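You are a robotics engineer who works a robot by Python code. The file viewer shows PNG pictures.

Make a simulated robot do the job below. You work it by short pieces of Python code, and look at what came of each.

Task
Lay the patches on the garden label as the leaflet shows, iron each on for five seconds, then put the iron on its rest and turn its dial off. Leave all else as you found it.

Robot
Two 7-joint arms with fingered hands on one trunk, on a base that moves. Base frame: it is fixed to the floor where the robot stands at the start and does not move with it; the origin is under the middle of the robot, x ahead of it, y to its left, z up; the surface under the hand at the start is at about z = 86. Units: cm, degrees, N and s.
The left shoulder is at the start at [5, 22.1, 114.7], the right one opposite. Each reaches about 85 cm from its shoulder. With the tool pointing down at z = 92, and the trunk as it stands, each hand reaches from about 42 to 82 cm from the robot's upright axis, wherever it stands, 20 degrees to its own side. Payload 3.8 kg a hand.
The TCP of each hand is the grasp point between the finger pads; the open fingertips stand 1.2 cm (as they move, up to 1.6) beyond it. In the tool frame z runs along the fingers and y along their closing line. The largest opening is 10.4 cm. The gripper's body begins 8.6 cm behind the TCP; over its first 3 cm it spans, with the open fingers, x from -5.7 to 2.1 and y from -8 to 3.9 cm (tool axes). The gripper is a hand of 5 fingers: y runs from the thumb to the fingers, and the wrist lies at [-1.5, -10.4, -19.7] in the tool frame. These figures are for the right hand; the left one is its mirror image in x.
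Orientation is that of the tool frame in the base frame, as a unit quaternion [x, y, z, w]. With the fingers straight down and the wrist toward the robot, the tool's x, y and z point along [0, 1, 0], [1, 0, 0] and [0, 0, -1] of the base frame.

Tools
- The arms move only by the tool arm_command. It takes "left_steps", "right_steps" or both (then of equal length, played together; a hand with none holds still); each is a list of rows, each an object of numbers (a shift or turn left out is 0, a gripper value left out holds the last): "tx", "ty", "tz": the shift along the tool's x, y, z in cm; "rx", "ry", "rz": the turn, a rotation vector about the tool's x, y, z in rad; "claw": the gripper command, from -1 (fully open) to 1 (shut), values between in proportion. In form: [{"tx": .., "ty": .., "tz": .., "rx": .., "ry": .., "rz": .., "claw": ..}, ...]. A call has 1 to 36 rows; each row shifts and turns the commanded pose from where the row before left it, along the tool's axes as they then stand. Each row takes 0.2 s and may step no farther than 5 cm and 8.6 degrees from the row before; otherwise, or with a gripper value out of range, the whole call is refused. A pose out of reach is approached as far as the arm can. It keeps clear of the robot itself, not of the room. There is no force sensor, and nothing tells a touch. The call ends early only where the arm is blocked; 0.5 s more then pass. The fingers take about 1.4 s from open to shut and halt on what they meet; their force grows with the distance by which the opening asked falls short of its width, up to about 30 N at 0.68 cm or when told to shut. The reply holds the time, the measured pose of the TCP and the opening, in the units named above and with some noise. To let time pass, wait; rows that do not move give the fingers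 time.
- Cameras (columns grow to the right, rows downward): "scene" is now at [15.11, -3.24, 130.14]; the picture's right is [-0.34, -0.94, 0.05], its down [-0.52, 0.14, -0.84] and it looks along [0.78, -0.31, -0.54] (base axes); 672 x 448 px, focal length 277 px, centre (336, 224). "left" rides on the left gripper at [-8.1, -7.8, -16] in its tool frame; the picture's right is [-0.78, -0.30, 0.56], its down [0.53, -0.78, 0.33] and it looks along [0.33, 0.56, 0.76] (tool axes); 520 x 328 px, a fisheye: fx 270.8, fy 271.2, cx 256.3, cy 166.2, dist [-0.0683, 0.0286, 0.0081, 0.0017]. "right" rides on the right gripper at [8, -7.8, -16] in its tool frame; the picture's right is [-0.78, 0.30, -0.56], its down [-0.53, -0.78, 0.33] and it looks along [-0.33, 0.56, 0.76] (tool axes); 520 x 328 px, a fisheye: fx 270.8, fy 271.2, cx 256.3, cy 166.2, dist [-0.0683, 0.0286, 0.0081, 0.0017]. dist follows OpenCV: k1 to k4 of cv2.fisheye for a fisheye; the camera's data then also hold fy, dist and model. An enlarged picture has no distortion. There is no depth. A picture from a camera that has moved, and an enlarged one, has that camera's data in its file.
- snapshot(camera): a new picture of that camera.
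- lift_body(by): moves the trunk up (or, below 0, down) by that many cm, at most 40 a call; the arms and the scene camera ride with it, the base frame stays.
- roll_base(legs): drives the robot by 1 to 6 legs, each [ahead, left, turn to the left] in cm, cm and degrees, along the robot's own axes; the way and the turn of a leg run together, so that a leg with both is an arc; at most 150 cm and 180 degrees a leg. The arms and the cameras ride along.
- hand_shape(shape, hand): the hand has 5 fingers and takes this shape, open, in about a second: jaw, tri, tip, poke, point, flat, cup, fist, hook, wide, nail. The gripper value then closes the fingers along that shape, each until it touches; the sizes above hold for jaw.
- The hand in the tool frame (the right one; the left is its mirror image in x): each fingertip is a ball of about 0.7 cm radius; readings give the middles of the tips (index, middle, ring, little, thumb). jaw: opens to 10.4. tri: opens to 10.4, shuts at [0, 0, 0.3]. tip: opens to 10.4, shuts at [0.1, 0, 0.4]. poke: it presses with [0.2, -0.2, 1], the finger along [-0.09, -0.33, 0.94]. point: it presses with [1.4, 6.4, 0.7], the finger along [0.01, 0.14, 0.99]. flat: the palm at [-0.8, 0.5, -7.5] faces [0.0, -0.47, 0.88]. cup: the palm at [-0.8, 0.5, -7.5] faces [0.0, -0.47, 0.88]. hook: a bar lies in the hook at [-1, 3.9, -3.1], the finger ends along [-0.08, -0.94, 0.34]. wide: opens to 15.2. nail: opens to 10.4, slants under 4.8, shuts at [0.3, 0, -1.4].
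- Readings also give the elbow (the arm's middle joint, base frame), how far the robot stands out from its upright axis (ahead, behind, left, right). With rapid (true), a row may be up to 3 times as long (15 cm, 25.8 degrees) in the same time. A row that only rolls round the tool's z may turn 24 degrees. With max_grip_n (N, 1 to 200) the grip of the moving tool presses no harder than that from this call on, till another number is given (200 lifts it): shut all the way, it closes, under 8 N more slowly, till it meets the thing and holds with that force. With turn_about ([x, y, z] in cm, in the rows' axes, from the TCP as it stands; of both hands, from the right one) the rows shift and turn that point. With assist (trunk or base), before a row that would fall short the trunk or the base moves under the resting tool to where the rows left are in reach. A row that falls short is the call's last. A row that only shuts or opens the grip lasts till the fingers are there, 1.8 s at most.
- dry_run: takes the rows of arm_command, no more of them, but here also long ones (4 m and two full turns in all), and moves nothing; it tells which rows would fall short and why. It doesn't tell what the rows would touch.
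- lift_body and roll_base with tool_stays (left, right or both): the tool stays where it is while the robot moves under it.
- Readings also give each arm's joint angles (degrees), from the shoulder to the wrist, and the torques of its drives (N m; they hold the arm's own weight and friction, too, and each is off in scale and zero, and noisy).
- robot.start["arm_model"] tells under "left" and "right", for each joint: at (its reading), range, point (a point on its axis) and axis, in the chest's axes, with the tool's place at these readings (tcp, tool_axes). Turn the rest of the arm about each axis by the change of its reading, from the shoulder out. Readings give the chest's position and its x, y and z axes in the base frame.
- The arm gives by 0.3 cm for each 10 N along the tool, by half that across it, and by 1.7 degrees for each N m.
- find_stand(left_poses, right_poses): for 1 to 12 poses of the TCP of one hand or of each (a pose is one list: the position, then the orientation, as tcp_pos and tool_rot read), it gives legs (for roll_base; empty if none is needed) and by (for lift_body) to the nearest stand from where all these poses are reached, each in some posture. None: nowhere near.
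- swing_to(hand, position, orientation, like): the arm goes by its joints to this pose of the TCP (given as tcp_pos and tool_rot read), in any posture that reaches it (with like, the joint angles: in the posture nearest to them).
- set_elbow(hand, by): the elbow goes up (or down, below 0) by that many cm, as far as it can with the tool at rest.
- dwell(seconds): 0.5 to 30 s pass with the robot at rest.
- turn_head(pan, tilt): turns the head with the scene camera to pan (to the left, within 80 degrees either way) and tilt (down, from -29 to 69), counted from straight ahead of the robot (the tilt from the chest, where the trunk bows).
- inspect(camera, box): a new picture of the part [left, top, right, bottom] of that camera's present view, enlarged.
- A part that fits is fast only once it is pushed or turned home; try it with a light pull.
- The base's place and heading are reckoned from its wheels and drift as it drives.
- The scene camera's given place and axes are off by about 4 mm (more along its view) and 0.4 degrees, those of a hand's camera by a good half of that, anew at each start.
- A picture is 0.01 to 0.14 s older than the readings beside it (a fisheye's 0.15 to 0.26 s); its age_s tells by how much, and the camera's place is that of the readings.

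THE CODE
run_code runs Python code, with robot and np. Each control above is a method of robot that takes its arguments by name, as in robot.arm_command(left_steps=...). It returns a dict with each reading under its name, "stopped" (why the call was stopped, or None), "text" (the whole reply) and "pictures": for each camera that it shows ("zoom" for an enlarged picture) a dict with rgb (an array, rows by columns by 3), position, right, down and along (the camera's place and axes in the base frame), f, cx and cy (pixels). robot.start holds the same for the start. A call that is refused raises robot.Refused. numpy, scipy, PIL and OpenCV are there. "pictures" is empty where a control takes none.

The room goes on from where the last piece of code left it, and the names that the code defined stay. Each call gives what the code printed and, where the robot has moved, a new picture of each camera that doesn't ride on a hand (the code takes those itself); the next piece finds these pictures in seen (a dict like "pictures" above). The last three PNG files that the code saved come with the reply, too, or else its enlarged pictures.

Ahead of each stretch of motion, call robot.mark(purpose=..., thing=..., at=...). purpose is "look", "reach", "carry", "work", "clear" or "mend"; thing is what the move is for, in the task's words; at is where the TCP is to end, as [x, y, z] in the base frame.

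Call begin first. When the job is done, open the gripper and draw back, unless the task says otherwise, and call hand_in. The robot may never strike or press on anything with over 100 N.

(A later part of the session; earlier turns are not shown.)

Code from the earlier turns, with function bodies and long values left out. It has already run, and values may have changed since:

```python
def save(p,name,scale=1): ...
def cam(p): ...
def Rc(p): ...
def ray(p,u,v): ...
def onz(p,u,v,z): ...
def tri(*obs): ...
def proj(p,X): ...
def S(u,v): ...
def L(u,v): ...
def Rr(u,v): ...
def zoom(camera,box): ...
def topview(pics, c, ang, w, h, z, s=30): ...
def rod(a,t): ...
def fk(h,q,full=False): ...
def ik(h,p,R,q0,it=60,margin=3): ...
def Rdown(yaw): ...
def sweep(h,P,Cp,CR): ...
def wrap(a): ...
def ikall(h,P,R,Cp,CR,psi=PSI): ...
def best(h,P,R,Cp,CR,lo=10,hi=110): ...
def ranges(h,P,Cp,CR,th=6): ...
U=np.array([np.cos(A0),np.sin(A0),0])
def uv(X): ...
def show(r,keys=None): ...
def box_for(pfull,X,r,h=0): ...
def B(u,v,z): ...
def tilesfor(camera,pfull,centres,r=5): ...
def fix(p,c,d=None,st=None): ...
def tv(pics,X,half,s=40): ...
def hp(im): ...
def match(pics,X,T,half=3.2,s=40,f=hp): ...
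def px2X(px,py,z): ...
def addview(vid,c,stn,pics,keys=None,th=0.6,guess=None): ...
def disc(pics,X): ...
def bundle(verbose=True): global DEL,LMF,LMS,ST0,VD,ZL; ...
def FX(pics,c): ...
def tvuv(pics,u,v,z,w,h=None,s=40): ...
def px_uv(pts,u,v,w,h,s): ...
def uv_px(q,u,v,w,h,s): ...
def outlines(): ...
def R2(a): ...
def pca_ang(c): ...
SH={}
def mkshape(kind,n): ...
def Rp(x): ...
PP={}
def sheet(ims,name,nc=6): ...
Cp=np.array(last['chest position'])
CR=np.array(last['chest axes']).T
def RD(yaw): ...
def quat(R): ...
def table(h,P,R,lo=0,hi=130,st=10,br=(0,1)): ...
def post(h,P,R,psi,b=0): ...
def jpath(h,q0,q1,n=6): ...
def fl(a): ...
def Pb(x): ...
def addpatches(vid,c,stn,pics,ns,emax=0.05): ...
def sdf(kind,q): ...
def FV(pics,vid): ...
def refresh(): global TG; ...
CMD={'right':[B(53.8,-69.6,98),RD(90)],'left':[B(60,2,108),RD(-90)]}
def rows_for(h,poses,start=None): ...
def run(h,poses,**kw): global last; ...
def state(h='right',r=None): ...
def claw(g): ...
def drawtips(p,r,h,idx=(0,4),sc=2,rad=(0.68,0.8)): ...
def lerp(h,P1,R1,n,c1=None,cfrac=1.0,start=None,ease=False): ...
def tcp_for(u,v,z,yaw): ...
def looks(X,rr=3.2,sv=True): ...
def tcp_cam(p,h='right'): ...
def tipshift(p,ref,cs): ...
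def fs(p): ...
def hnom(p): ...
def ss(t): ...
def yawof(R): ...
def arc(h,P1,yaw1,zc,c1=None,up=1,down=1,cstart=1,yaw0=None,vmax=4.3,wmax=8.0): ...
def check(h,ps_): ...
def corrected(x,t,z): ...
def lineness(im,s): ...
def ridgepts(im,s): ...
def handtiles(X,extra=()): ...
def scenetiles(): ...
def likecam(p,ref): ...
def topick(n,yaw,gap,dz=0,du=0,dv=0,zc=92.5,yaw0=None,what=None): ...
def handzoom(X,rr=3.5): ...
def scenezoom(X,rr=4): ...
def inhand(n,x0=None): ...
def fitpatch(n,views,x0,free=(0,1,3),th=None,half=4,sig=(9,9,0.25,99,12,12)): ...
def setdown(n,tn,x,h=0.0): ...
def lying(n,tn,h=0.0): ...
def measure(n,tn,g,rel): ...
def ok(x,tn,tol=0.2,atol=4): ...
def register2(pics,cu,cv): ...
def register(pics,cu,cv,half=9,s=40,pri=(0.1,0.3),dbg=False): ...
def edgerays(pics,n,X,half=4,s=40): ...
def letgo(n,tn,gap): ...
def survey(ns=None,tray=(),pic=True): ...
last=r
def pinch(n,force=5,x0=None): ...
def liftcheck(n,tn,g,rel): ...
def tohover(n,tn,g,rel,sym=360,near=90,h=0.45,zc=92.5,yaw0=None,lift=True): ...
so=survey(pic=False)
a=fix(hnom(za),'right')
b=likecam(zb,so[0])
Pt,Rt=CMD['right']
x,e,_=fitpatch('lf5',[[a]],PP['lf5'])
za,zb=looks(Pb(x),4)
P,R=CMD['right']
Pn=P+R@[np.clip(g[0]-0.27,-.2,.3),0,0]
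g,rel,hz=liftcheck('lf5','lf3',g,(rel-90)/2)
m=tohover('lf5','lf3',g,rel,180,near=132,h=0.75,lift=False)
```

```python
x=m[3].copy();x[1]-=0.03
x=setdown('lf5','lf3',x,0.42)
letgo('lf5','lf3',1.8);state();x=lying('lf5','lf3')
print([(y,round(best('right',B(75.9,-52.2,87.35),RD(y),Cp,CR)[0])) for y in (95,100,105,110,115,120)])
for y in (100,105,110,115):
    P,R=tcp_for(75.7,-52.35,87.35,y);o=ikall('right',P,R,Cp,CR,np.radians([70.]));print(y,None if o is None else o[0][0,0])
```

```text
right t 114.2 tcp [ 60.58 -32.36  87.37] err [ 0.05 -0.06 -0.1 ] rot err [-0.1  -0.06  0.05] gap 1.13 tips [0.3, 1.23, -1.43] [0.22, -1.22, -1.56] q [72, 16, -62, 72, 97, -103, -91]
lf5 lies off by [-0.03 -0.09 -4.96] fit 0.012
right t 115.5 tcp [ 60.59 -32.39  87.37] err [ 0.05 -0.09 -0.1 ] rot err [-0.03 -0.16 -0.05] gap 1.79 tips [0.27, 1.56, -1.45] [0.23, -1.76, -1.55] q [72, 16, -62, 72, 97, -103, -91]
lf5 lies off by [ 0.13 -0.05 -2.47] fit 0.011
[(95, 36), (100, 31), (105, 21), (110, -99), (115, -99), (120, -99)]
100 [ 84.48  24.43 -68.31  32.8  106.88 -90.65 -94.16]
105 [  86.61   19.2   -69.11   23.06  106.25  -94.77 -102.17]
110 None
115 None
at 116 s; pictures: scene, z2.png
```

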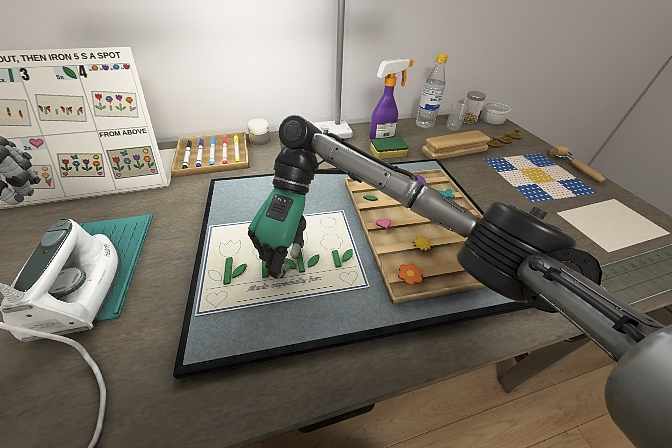

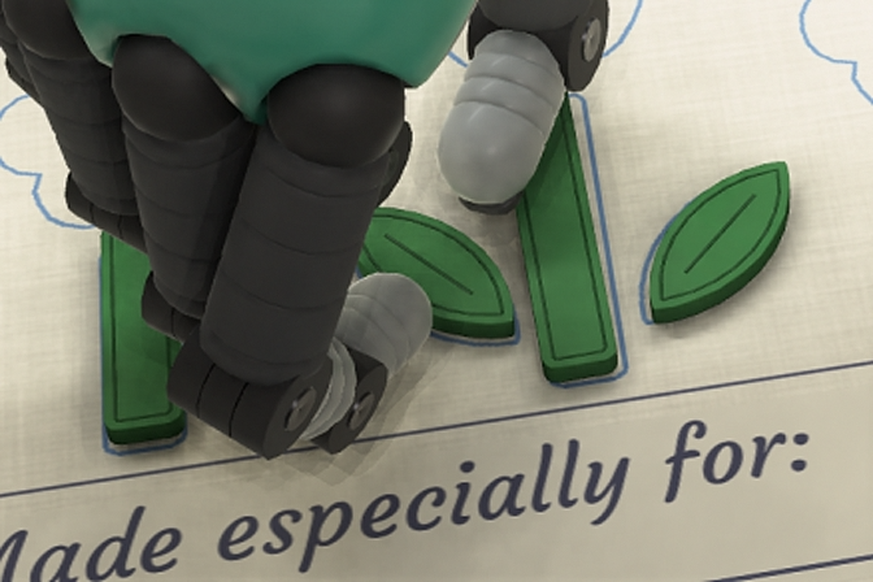

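```python
x=PP['lf4'];yaw=105;P,R=tcp_for(75.37,-52.74,87.35,yaw)
robot.mark(purpose='reach',thing='leaf patch',at=fl(P))
ps_=arc('right',P+[0,0,1.3],yaw,92,claw(2.35),up=1,down=1)+[(P+[0,0,1.0],R,None)]*2
assert check('right',ps_+[(P,R,None)]);run('right',ps_);state()
so=survey(pic=False);za,zb=looks(Pb(x)+[0,0,.5],4.5)
a=fix(hnom(za),'right');Pt,Rt=CMD['right'];x,e,_=fitpatch('lf4',[[a]],PP['lf4']);print(x,e,Rt.T@(Pb(x)-Pt),'planned',Rt.T@(Pb(PP['lf4'])-Pt))
```

```text
right t 118.3 tcp [ 75.54 -52.48  88.39] err [-0.05  0.04  0.04] rot err [0.2  0.16 0.21] gap 2.28 tips [0.33, 1.91, -1.35] [0.19, -1.92, -1.53] q [83, 20, -53, 28, 92, -99, -99]
stL1 off [ 0.01 -0.08 -1.36] 0.016 | stL2 off [0.17 0.16 1.29] 0.014 | stS1 off [ 0.15 -0.03 -0.13] 0.014 | stS2 off [ 0.   -0.11 -0.35] 0.013 | lf2 off [ 0.2   0.09 -0.52] 0.016 | lf4 off [-0.07 -0.18 -1.9 ] 0.022 | lf5 off [ 0.1  -0.19 -0.42] 0.023 | lf3 off [0.18 0.02 0.  ] 0.012 | 
[ 75.59 -52.45  88.87  67.93   0.     0.  ] 0.011602366480873594 [-0.01  0.08 -0.52] planned [-0.11  0.17 -0.52]
at 118 s; pictures: scene, z1.png, z2.png
```

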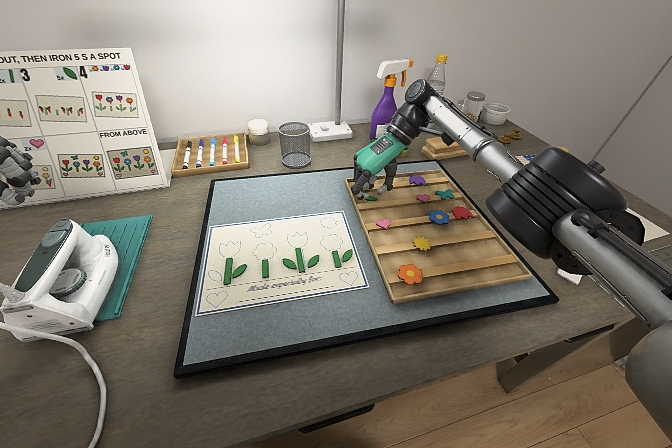

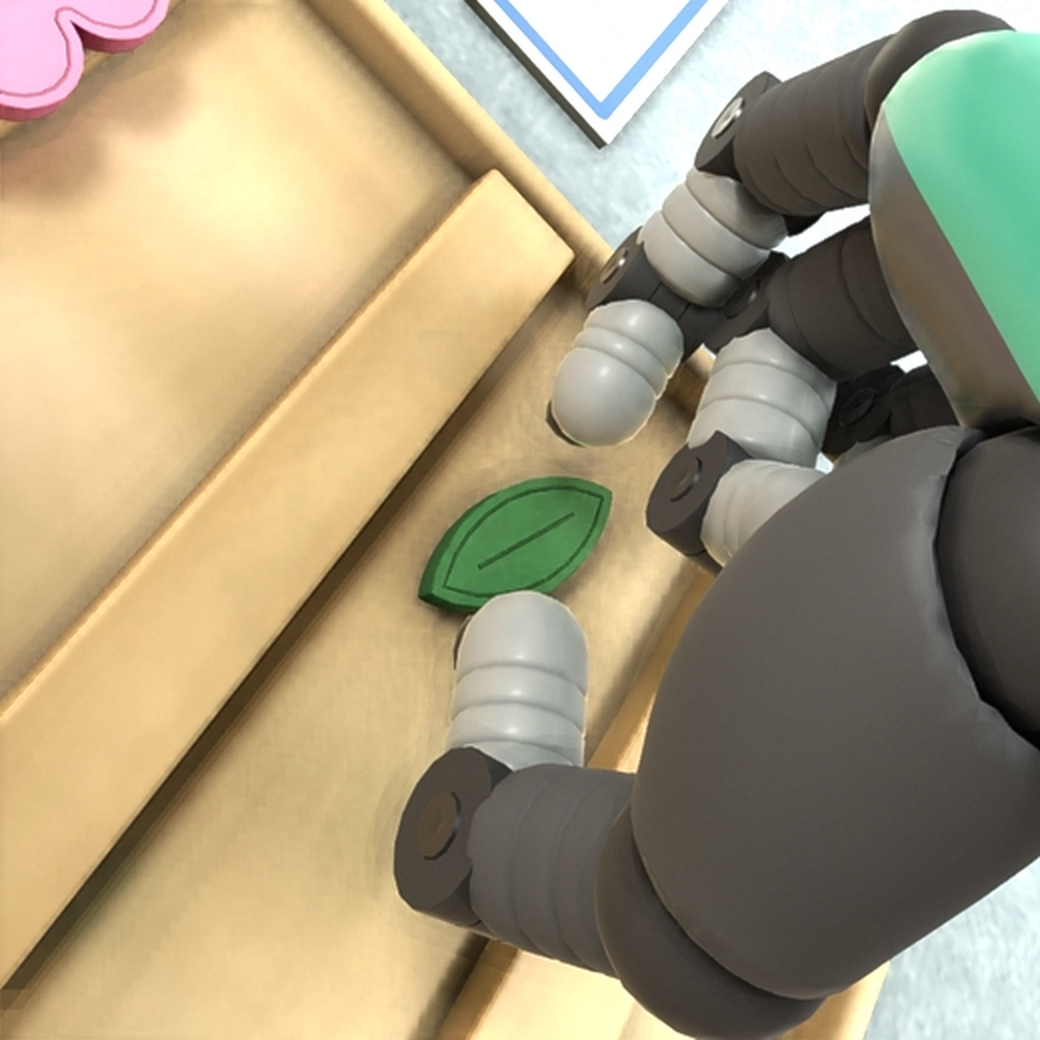

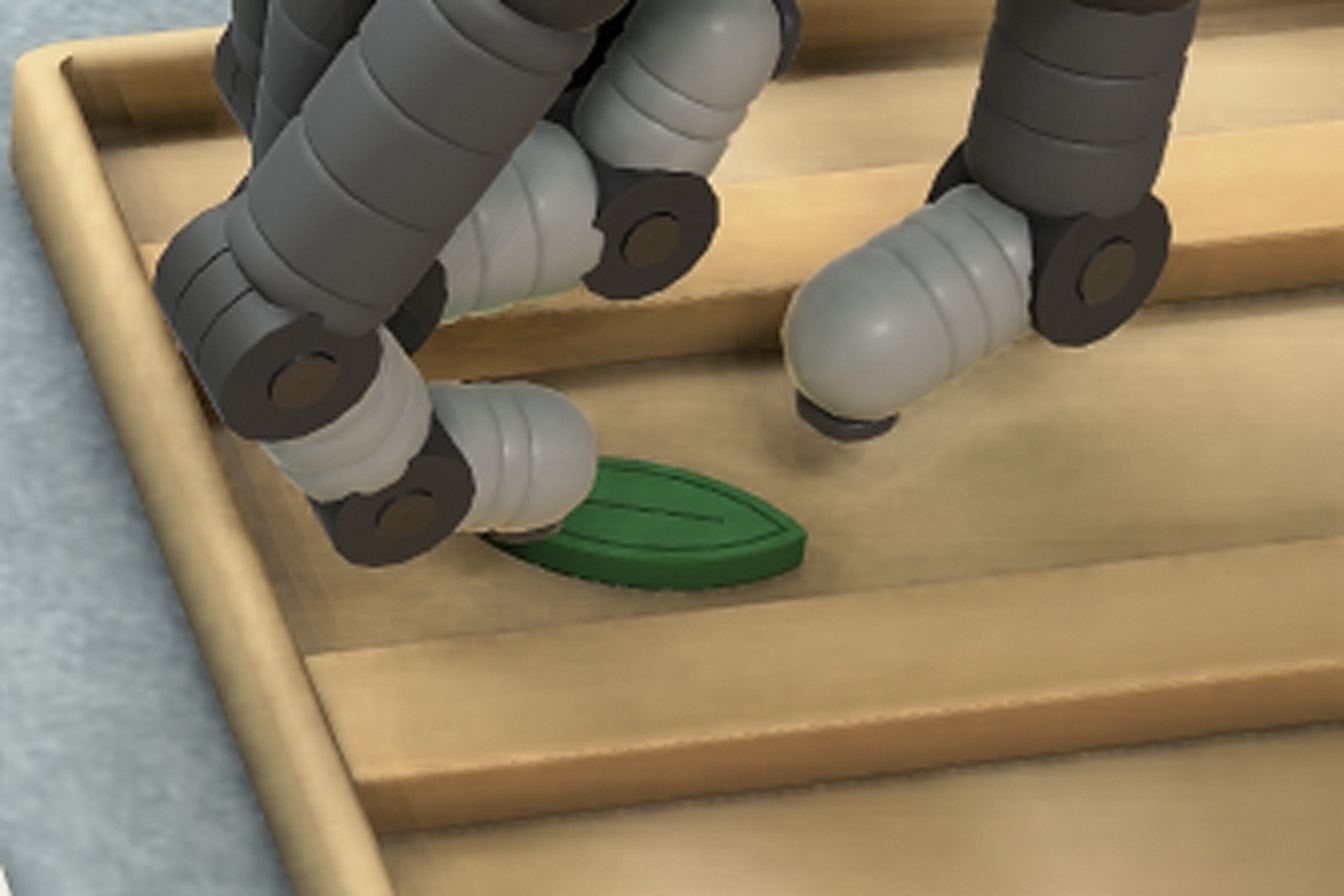

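```python
P,R=CMD['right'];P=P+R@[0.02,-0.08,0];P[2]=87.37
run('right',[(P+[0,0,.5],R,None),(P+[0,0,.12],R,None),(P,R,None)]);state()
P2=P+R@[-0.25,0,0]
run('right',[(P+(P2-P)*.4,R,claw(1.8)),(P2,R,claw(1.3))]);state()
g,rel,hz=pinch('lf4',x0=[75.65,-52.5,88.8,35]);save(hz,'z0.png',1.3)
assert last['right_finger_gap']>0.6 and abs(rel+90)<32 and abs(g[0]-0.27)<0.5
g,rel,hz=liftcheck('lf4','lf1',g,(rel-90)/2);save(hz,'z1.png',1.3);assert last['right_finger_gap']>0.6 and abs(rel+90)<30
m=tohover('lf4','lf1',g,rel,180,near=132,h=0.75,lift=False)
```

```text
right t 119.0 tcp [ 75.63 -52.51  87.5 ] err [0.04 0.09 0.13] rot err [0.31 0.19 0.21] gap 2.31 tips [0.27, 1.84, -1.42] [0.19, -1.92, -1.53] q [83, 19, -53, 26, 92, -98, -101]
right t 119.8 tcp [ 75.85 -52.58  87.42] err [ 0.01 -0.04  0.05] rot err [0.17 0.28 0.09] gap 1.79 tips [0.28, 1.45, -1.51] [0.24, -1.63, -1.62] q [84, 18, -53, 23, 92, -98, -102]
right t 121.3 tcp [ 75.86 -52.56  87.45] err [ 0.03 -0.01  0.08] rot err [0.17 0.28 0.09] gap 0.78 tips [0.42, 0.81, -1.62] [0.21, -0.97, -1.63] q [84, 18, -53, 23, 92, -98, -102]
lf4 in hand [0.19 0.39] turn -52.5 fit 0.024
Traceback (most recent call last):
  File "code61", line 7, in <module>
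    assert last['right_finger_gap']>0.6 and abs(rel+90)<32 and abs(g[0]-0.27)<0.5
           ^^^^^^^^^^^^^^^^^^^^^^^^^^^^^^^^^^^^^^^^^^^^^^^^^^^^^^^^^^^^^^^^^^^^^^
AssertionError
at 121 s; pictures: scene, z0.png
```

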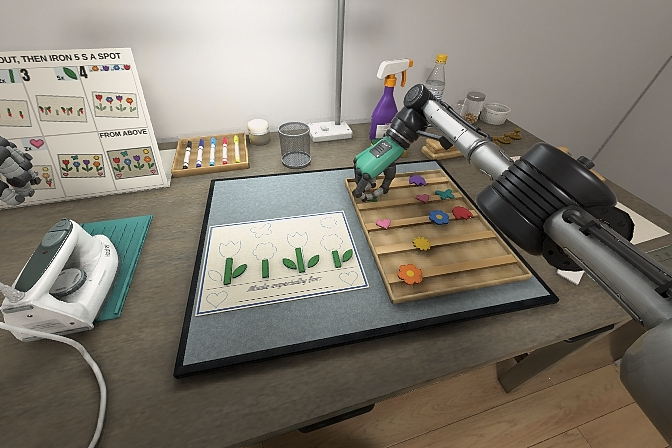

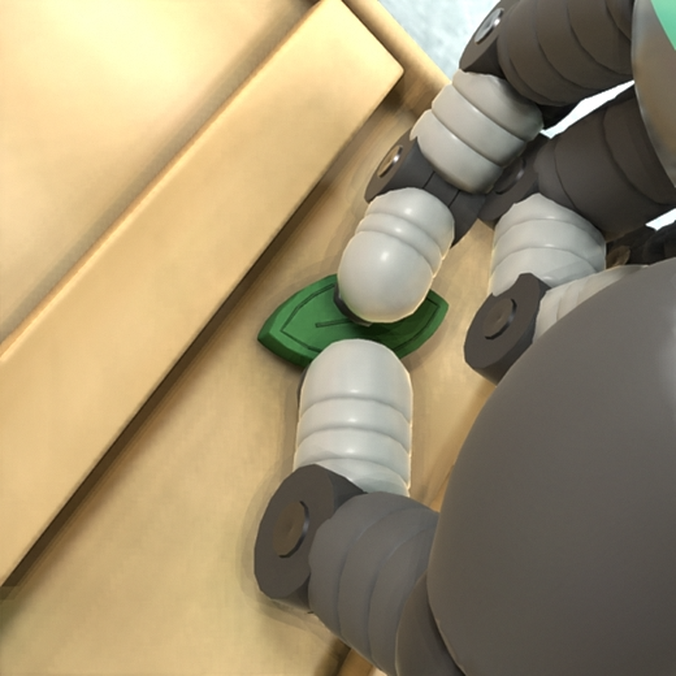

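```python
za,zb=looks(Pb(PP['lf4']),4);so,si=scenetiles()
a=fix(hnom(za),'right');b=likecam(zb,so[0])
x,e,ims=fitpatch('lf4',[[a]],[75.7,-52.1,88.87,52]);print(x,e)
x,e,ims=fitpatch('lf4',[[b]],[75.7,-52.1,88.87,52]);print(x,e)
print(last['right_joint torques'])
```

```text
[ 75.53 -52.25  88.87  53.04   0.     0.  ] 0.02930645995202047
[ 75.46 -52.25  88.87  53.83   0.     0.  ] 0.01799457332121862
[24.29, 0.68, 3.14, 3.69, 0.55, -0.19, 0.06]
at 121 s; pictures: z1.png, z2.png
```

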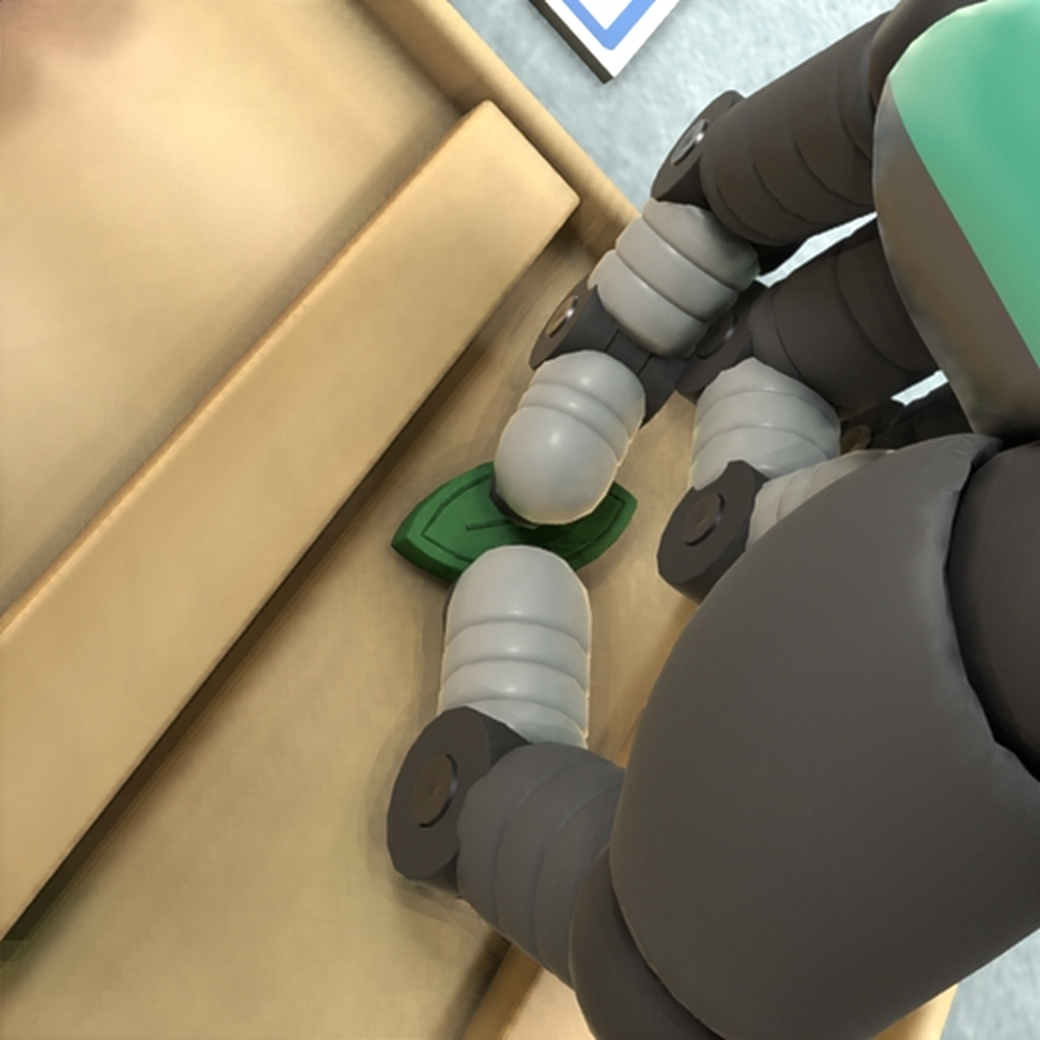

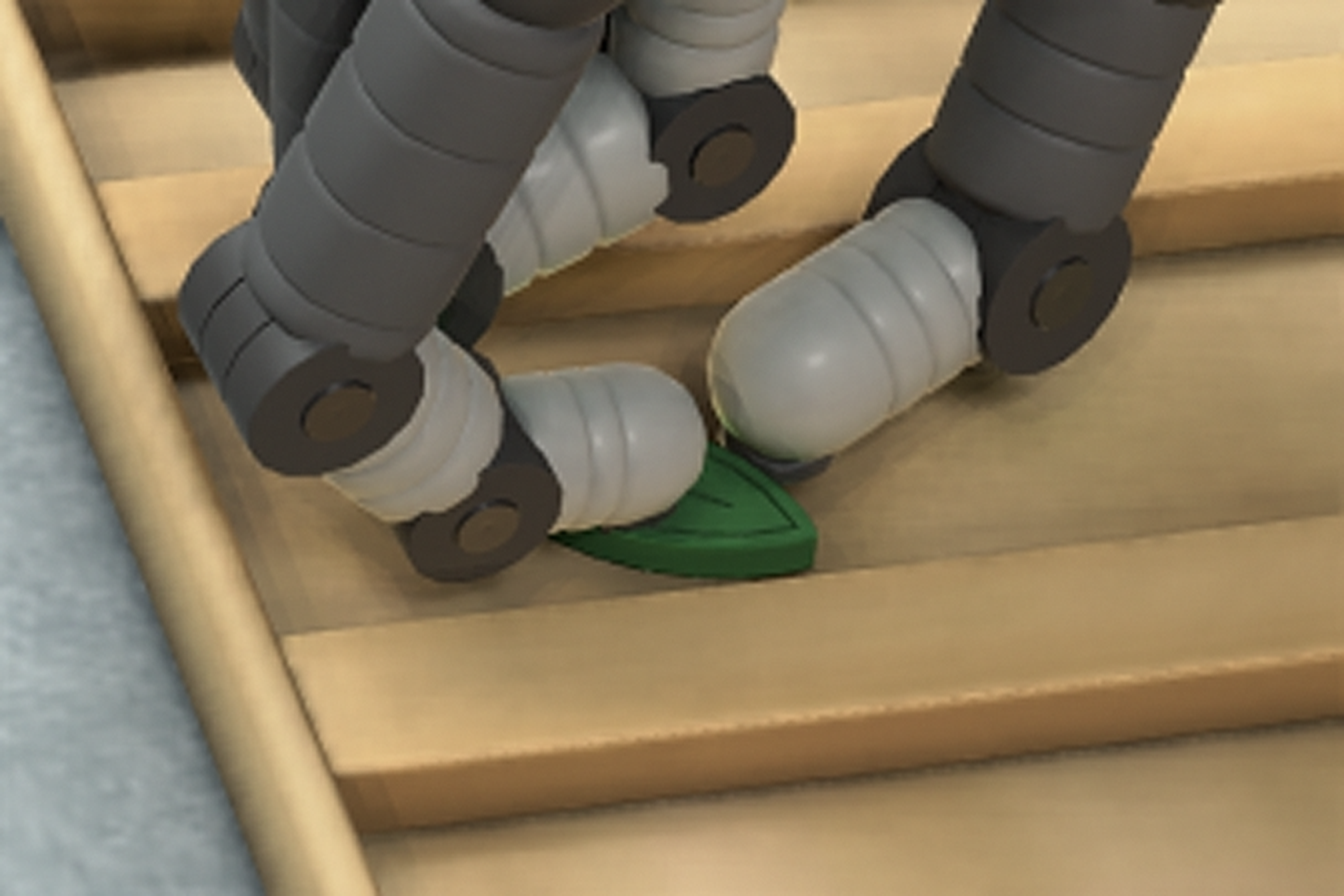

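```python
P0,R0=CMD['right'];R=RD(103);I_=B(74.86,-50.68,0);P=I_-R@[0.27,1.73,0];P[2]=87.4
robot.mark(purpose='mend',thing='leaf patch',at=fl(P))
run('right',[(P0+[0,0,.6],R0,None),(P+[0,0,.8],R,claw(2.35)),(P+[0,0,.7],R,None),(P+[0,0,.7],R,None),(P+[0,0,.7],R,None)]);state()
g,rel,hz=inhand('lf4',[75.5,-52.25,88.87,53]);
x,e,_=fitpatch('lf4',[[hz]],[75.5,-52.25,88.87,53]);print(x,e);save(hz,'z1.png',1.5)
```

```text
right t 122.5 tcp [ 75.4  -52.25  88.03] err [-0.11  0.05 -0.07] rot err [ 0.02 -0.11 -0.08] gap 2.37 tips [0.29, 1.93, -1.28] [0.19, -2.01, -1.53] q [81, 23, -52, 34, 92, -97, -95]
lf4 in hand [ 0.4  -0.29] turn -51.6 fit 0.021
[ 75.46 -52.2   88.87  48.46   0.     0.  ] 0.01043867285049305
at 123 s; pictures: scene, z1.png
```

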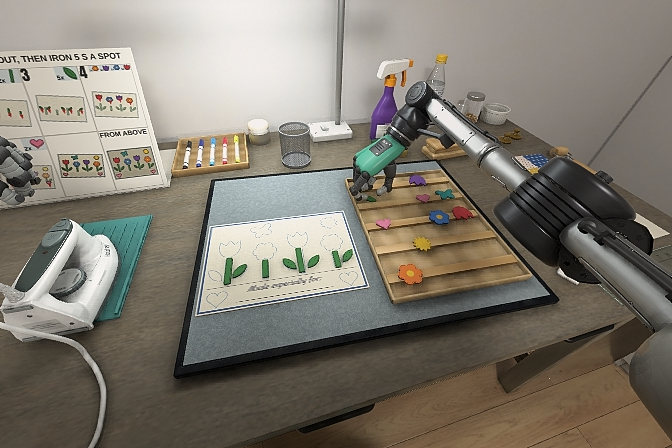

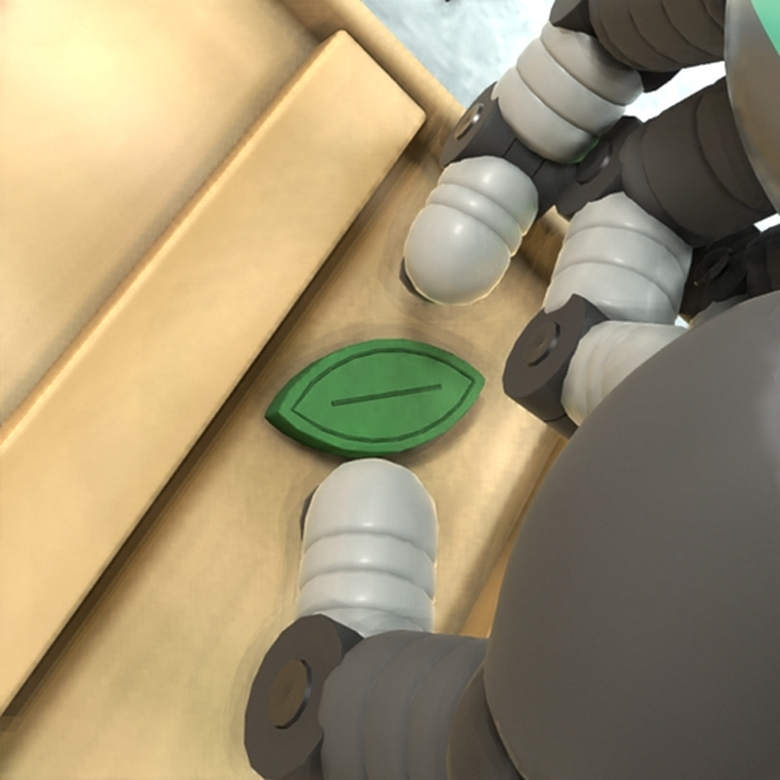

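```python
P,R=CMD['right'];P=np.r_[P[:2],87.42]+R@[0.03,0.03,0]
run('right',[(P+[0,0,.25],R,None),(P,R,None)]);state();save(handzoom(B(75.5,-52.2,88.87)),'z1.png',1.3)
P2=P+R@[-0.2,-0.15,0]
run('right',[(P+(P2-P)*.4,R,claw(1.8)),(P2,R,claw(1.3))]);state()
g,rel,hz=pinch('lf4',x0=[75.55,-52.4,88.8,30]);save(hz,'z0.png',1.3)
```

```text
right t 123.3 tcp [ 75.56 -52.25  87.53] err [0.09 0.03 0.11] rot err [ 0.16 -0.2   0.03] gap 2.38 tips [0.31, 1.93, -1.38] [0.19, -2.01, -1.53] q [80, 22, -52, 34, 92, -96, -96]
right t 124.1 tcp [ 75.71 -52.47  87.37] err [ 0.01 -0.09 -0.05] rot err [ 0.02 -0.11  0.03] gap 1.69 tips [0.31, 1.52, -1.42] [0.18, -1.63, -1.51] q [81, 21, -52, 31, 92, -97, -97]
right t 125.7 tcp [ 75.71 -52.47  87.35] err [ 0.01 -0.09 -0.07] rot err [ 0.02 -0.11  0.03] gap 0.97 tips [0.32, 1.31, -1.3] [0.31, -1.42, -1.5] q [81, 21, -52, 31, 92, -97, -97]
lf4 in hand [-0.11 -0.17] turn -77.7 fit 0.011
at 126 s; pictures: scene, z1.png, z0.png
```

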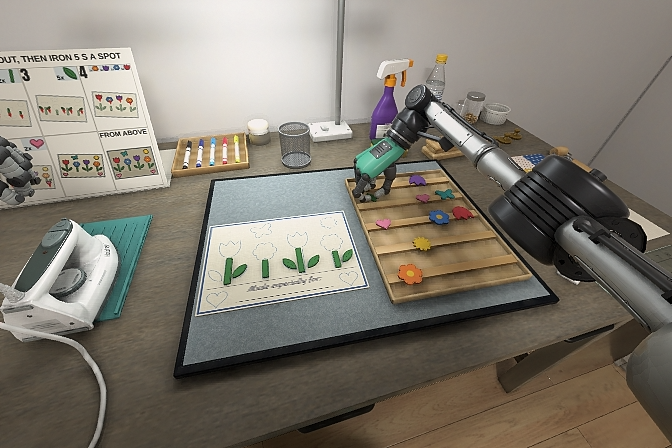

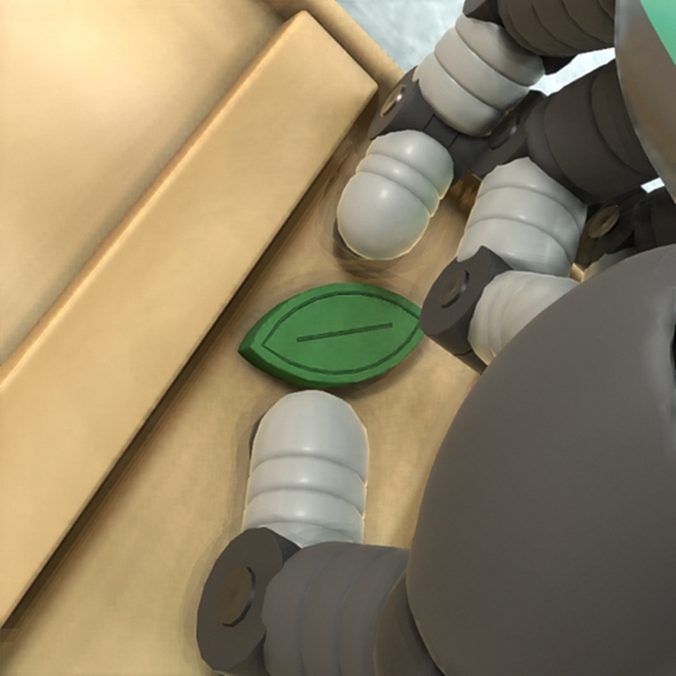

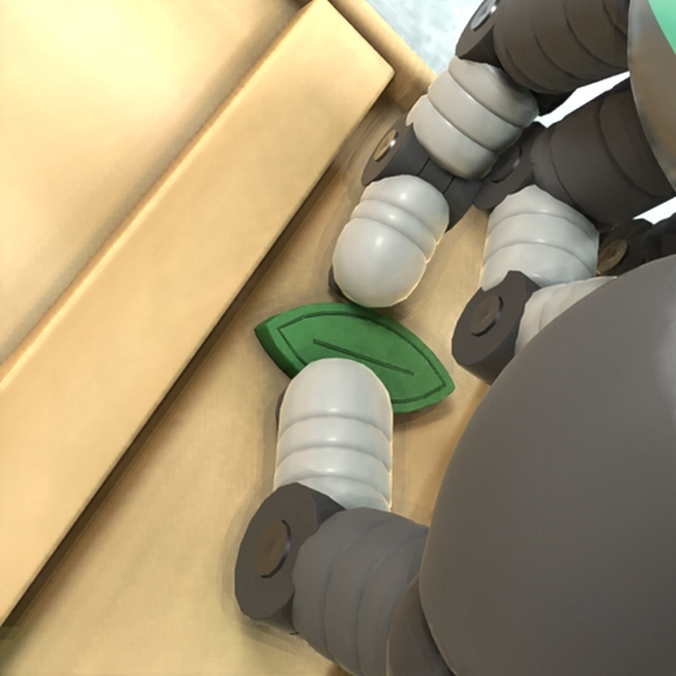

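```python
g,rel,hz=liftcheck('lf4','lf1',g,rel);save(hz,'z1.png',1.3);assert last['right_finger_gap']>0.6 and abs(rel+90)<30
m=tohover('lf4','lf1',g,rel,180,near=132,h=0.85,lift=False)
```

```text
right t 126.8 tcp [ 75.82 -52.55  89.51] err [ 0.12 -0.17  0.09] rot err [ 0.02 -0.11 -0.08] gap 0.97 tips [0.32, 1.31, -1.3] [0.31, -1.42, -1.5] q [82, 22, -51, 32, 92, -98, -95]
lf4 in hand [-0.12 -0.17] turn -77.4 fit 0.012
right t 129.7 tcp [ 60.32 -19.5   88.12] err [0.12 0.08 0.22] rot err [ 0.08 -0.21 -0.28] gap 0.97 tips [0.32, 1.31, -1.3] [0.31, -1.42, -1.5] q [72, 5, -63, 70, 89, -84, -62]
yaw 119.4
tcp err [ 0.22 -0.09  0.42] carried [ 60.61 -19.77  89.62  41.7 ]
hand [ 60.62 -19.74  89.62  40.89] 0.021 scene [ 60.51 -19.68  89.62  39.19] 0.02
both [ 60.64 -19.64  89.45  40.37  -3.23   0.26] 0.016 target [ 60.51 -19.74  42.  ]
at 130 s; pictures: scene, z1.png, t.png
```

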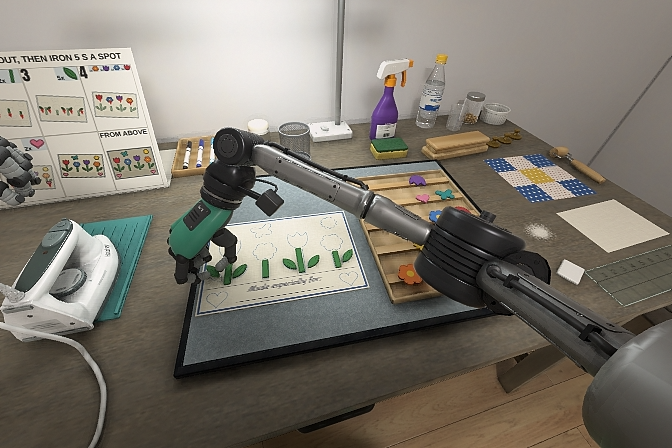

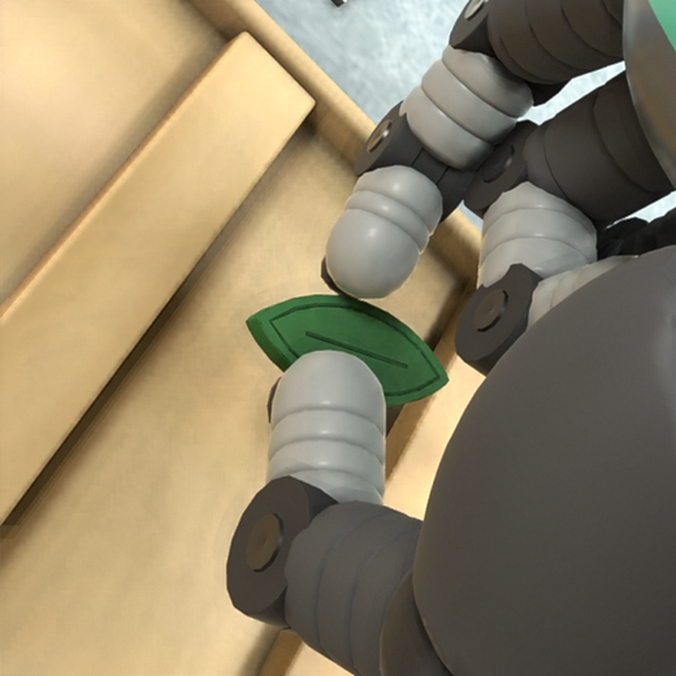

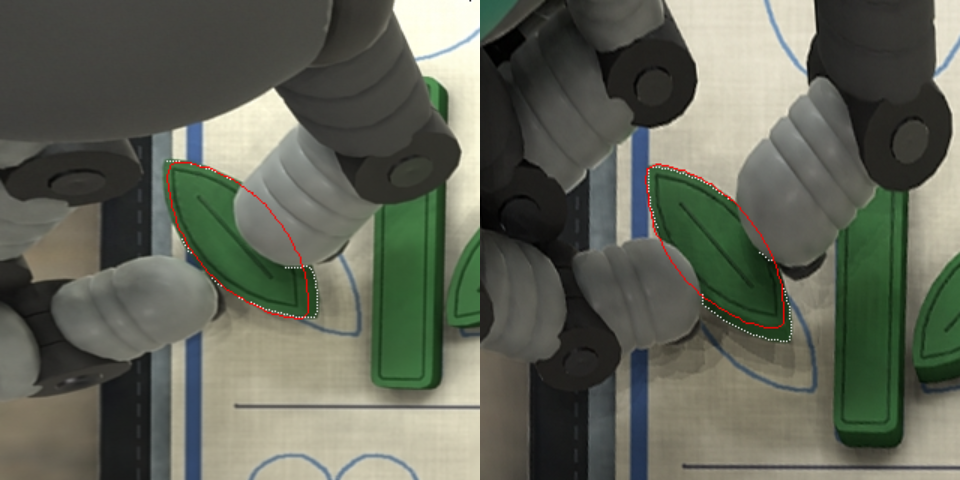

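```python
x=m[3].copy();x[0]+=0.03
x=setdown('lf4','lf1',x,0.33)
letgo('lf4','lf1',1.8);state();x=lying('lf4','lf1')
def bestw(h,P,R,lo=10,hi=140):
    ps_=np.radians(np.arange(lo,hi+1,5.));o=ikall(h,P,R,Cp,CR,ps_)
    if o is None: return None
    Q,mg,el=o;i=mg[0].argmax();return round(mg[0,i]),int(np.degrees(ps_[i])),Q[0,i].round().astype(int).tolist()
for y in (60,69,75,80,-85,-95,-100,-110): print('pick',y,bestw('right',*tcp_for(78.9,-65.15,88.2,y)))
for y in (-75,-80,-85,-90,-95): print('place',y,bestw('right',*tcp_for(66.7,-34.6,87.1,y)))
print('red',bestw('right',*tcp_for(66,-69.8,88.2,-89)),bestw('right',*tcp_for(66.7,-21.85,87.1,90)))
def seq(pts):
    out=[];p0=CMD['right'][0];y0=yawof(CMD['right'][1])
    for P,y in pts:
        n=max(1,int(np.ceil(abs(y-y0)/45)))
        out+=[(p0+(P-p0)*(i+1)/n,RD(y0+(y-y0)*(i+1)/n),None) for i in range(n)];p0,y0=P,y
    print(len(out),robot.dry_run(right_steps=rows_for('right',out))['text'].split('\n')[0])
seq([(B(66,-69.8,92),-89),(B(66,-69.8,88.2),-89),(B(66,-69.8,92),-89),(B(66.7,-21.85,92),90),(B(66.7,-21.85,87.1),90)])
seq([(B(79,-65.2,92),69),(B(79,-65.2,88.2),69),(B(79,-65.2,92),69),(B(66.7,-34.6,92),-90),(B(66.7,-34.6,87.1),-90)])
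seq([(B(79,-65.2,92),-110),(B(79,-65.2,88.2),-110)])
```

```text
right t 130.5 tcp [ 60.02 -19.66  87.41] err [-0.02  0.04  0.03] rot err [-0.11 -0.04  0.06] gap 0.9 tips [0.31, 1.19, -1.24] [0.35, -1.34, -1.44] q [71, 5, -63, 69, 90, -85, -64]
lf4 lies off by [-0.14  0.02 -2.86] fit 0.022
right t 131.8 tcp [ 60.03 -19.64  87.37] err [-0.01  0.06 -0.01] rot err [-0.06 -0.15  0.06] gap 1.85 tips [0.25, 1.66, -1.35] [0.27, -1.69, -1.52] q [71, 5, -63, 69, 90, -85, -64]
lf4 lies off by [-0.13 -0.05 -0.52] fit 0.025
pick 60 (37, 59, [79, 38, -54, 39, 96, -77, -68])
pick 69 None
pick 75 None
pick 80 None
pick -85 (28, 115, [105, 28, -119, 56, 75, -87, 115])
pick -95 (24, 119, [105, 23, -123, 47, 83, -90, 119])
pick -100 (23, 119, [103, 20, -122, 41, 84, -92, 120])
pick -110 (19, 125, [99, 11, -126, 23, 91, -96, 119])
place -75 (22, 130, [113, 0, -124, 77, 93, -93, 146])
place -80 (21, 130, [113, -1, -124, 74, 95, -94, 148])
place -85 (19, 135, [114, -4, -127, 71, 102, -93, 151])
place -90 (18, 135, [113, -5, -128, 68, 104, -95, 153])
place -95 (17, 135, [112, -6, -128, 65, 107, -97, 155])
red (22, 110, [117, 54, -125, 96, 70, -93, 131]) (37, 90, [89, 14, -90, 70, 107, -55, -42])
12 every row is in reach
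9 every row is in reach
7 every row is in reach
at 132 s; pictures: scene, z2.png
```

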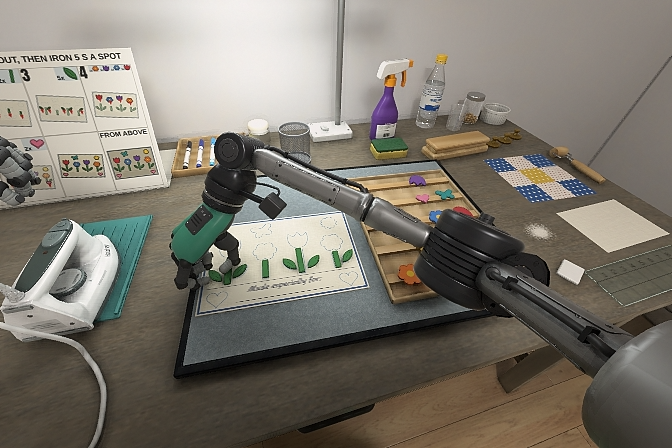

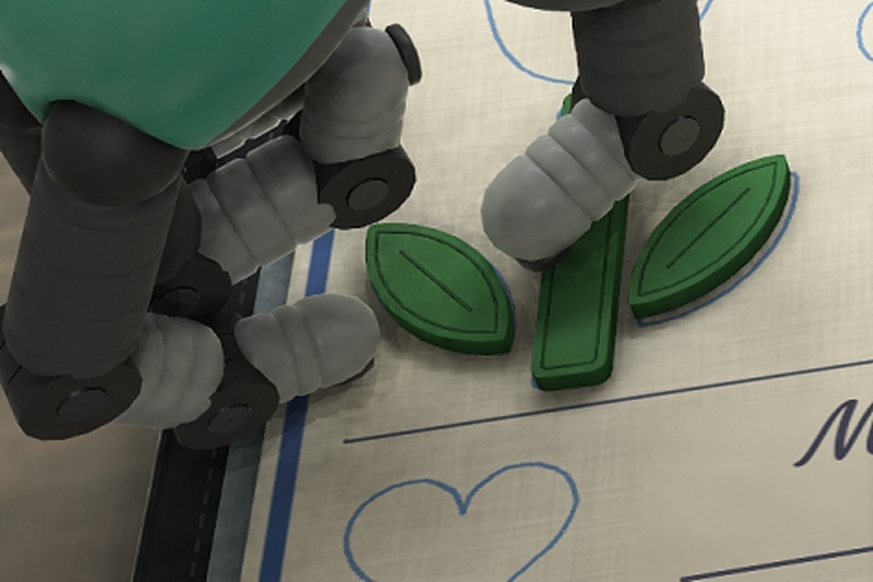

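```python
GP=np.array([0.25,-0.15,0])
topick('flB',60,4.2,dz=-0.03);so=survey()
g,rel,hz=pinch('flB');save(hz,'z0.png',1.3)
assert last['right_finger_gap']>2.5
g,rel,hz=liftcheck('flB','flB',g,rel);assert last['right_finger_gap']>2.5
m=tohover('flB','flB',g,rel,60,near=60,h=0.8,lift=False)
```

```text
right t 135.3 tcp [ 66.38 -64.51  88.14] err [ 0.04 -0.18 -0.02] rot err [ 0.21 -0.15 -0.09] gap 4.18 tips [0.14, 2.88, -1.43] [0.14, -2.93, -1.39] q [50, 66, -39, 89, 100, -69, -50]
stL1 off [ 0.01 -0.08 -1.35] 0.017 | stL2 off [0.17 0.16 1.27] 0.013 | stS1 off [ 0.2  -0.03 -0.16] 0.013 | stS2 off [ 0.   -0.11 -0.29] 0.014 | lf2 off [ 0.2   0.09 -0.38] 0.015 | lf4 off [-0.07 -0.18 -1.81] 0.022 | lf5 off [ 0.1  -0.19 -0.28] 0.023 | lf3 off [0.18 0.02 0.  ] 0.014 | lf1 off [-0.1  -0.03 -1.05] 0.024 | 
right t 137.1 tcp [ 66.33 -64.36  88.31] err [-0.01 -0.02  0.15] rot err [ 0.32 -0.17 -0.09] gap 3.43 tips [0.22, 2.45, -1.42] [0.18, -2.67, -1.5] q [50, 66, -39, 89, 100, -69, -50]
flB in hand [ 0.36 -0.18] turn -59.7 fit 0.017
right t 138.2 tcp [ 66.35 -64.37  90.26] err [ 0.01 -0.04  0.1 ] rot err [ 0.21 -0.15 -0.09] gap 3.38 tips [0.17, 2.36, -1.36] [0.18, -2.67, -1.5] q [53, 67, -40, 90, 101, -71, -49]
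flB in hand [ 0.37 -0.19] turn -59.1 fit 0.014
right t 141.1 tcp [ 64.71 -28.28  87.81] err [-0.15 -0.08 -0.04] rot err [-0.11  0.02 -0.29] gap 3.38 tips [0.17, 2.36, -1.36] [0.18, -2.67, -1.5] q [64, 28, -62, 99, 61, -67, 2]
yaw 59.1
tcp err [ 0.07 -0.19  0.15] carried [ 64.52 -28.37  89.3    0.24]
hand [ 64.59 -28.36  89.3    0.26] 0.028 scene [ 64.4  -28.34  89.3   -1.4 ] 0.042
both [ 64.84 -28.24  88.88  -0.58  -5.67  -2.77] 0.028 target [ 64.57 -28.24   0.  ]
at 141 s; pictures: scene, lab.png, z0.png, t.png
```

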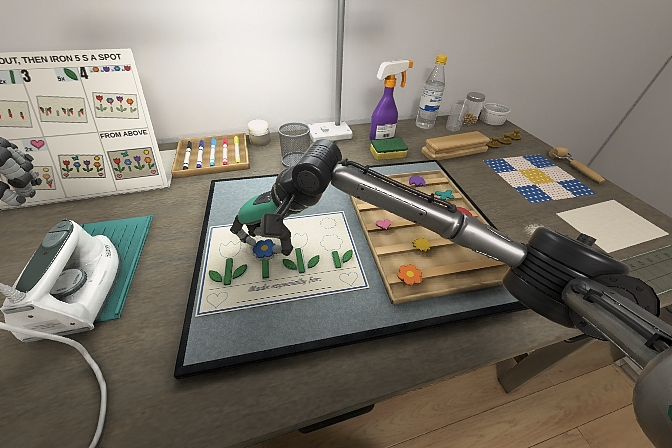

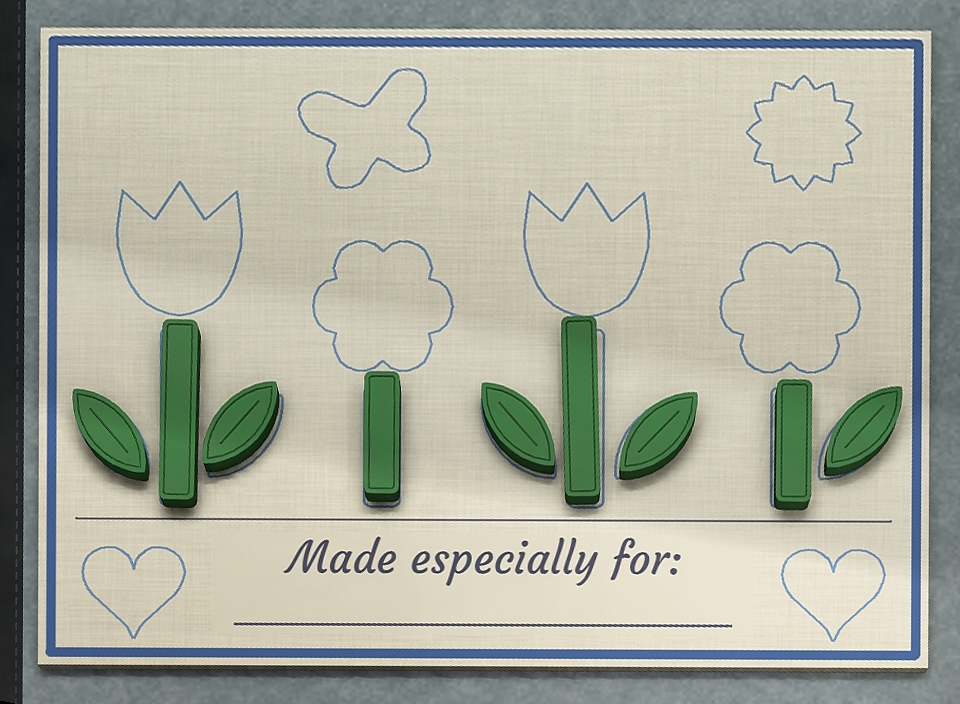

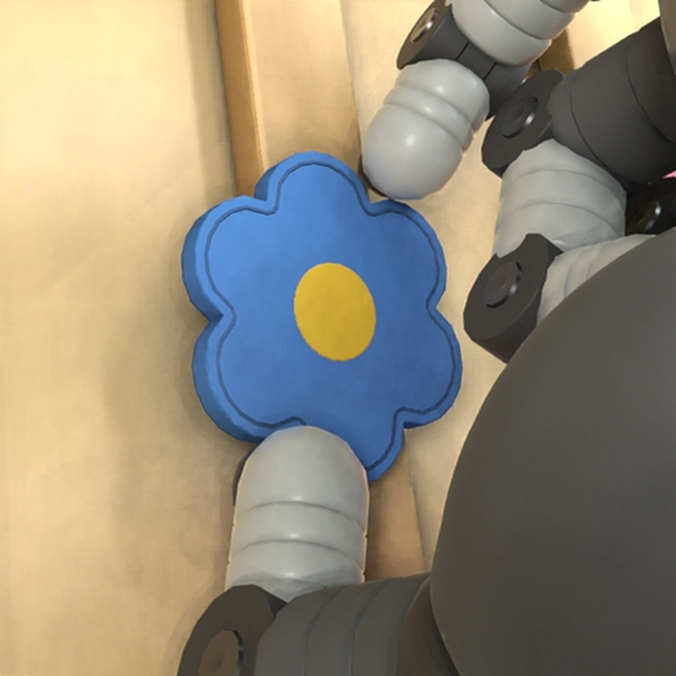

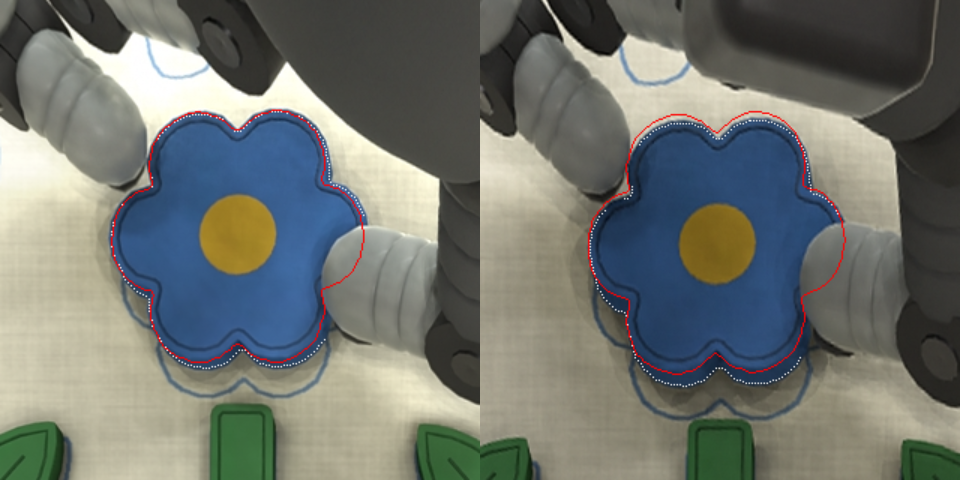

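```python
x=np.array([64.63,-28.32,89.1,-0.6,0,0])
x=setdown('flB','flB',x,0.15);assert ok(x,'flB',0.25)
letgo('flB','flB',4.1)
print(np.c_[SH['tul']['c']][np.argsort(-np.abs(SH['tul']['c'][:,1]))[:8]])
x=PP['tulP'];off=R2(x[3])@[0.45,0];yaw=65
P,R=tcp_for(x[0]+off[0],x[1]+off[1],x[2]-1.52,yaw);print(uv(P),bestw('right',P,R))
robot.mark(purpose='reach',thing='purple tulip patch',at=fl(P))
ps_=arc('right',P+[0,0,1.0],yaw,92.5,claw(4.1),up=1,down=1)+[(P+[0,0,.7],R,None)]*2
assert check('right',ps_+[(P,R,None)]);run('right',ps_);state()
so=survey(['flB','lf3','stS1'],pic=False);za,zb=looks(Pb(x),4.5)
a=fix(hnom(za),'right');Pt,Rt=CMD['right'];x,e,_=fitpatch('tulP',[[a]],PP['tulP']);print(x,e,Rt.T@(Pb(x)-Pt),'planned',Rt.T@(Pb(PP['tulP'])-Pt))
```

```text
right t 141.8 tcp [ 64.85 -28.15  87.12] err [ 0.05 -0.04 -0.08] rot err [ 0.    0.   -0.27] gap 3.38 tips [0.17, 2.36, -1.36] [0.18, -2.67, -1.5] q [64, 27, -62, 98, 61, -67, 1]
flB lies off by [-0.01 -0.04  0.32] fit 0.025
[[ 0.61 -1.95]
 [ 0.67 -1.95]
 [ 0.55 -1.95]
 [ 0.73 -1.95]
 [ 0.62  1.95]
 [ 0.68  1.95]
 [ 0.5   1.95]
 [ 0.56  1.95]]
[ 79.25 -65.13  88.2 ] (28, 35, [77, 29, -29, 30, 74, -86, -77])
right t 146.5 tcp [ 79.23 -65.05  88.75] err [-0.03  0.08 -0.15] rot err [0.01 0.11 0.17] gap 4.06 tips [0.11, 2.7, -1.33] [0.14, -2.89, -1.5] q [80, 33, -45, 31, 88, -84, -76]
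flB off [ 0.09 -0.04 -0.35] 0.024 | lf3 off [ 0.18  0.02 -0.04] 0.013 | stS1 off [ 0.14 -0.03 -0.29] 0.013 | 
[ 79.31 -65.46  89.72 159.79   0.     0.  ] 0.013049015546914736 [-0.19 -0.27 -0.82] planned [-0.2  -0.12 -0.82]
at 147 s; pictures: scene, z1.png, z2.png
```

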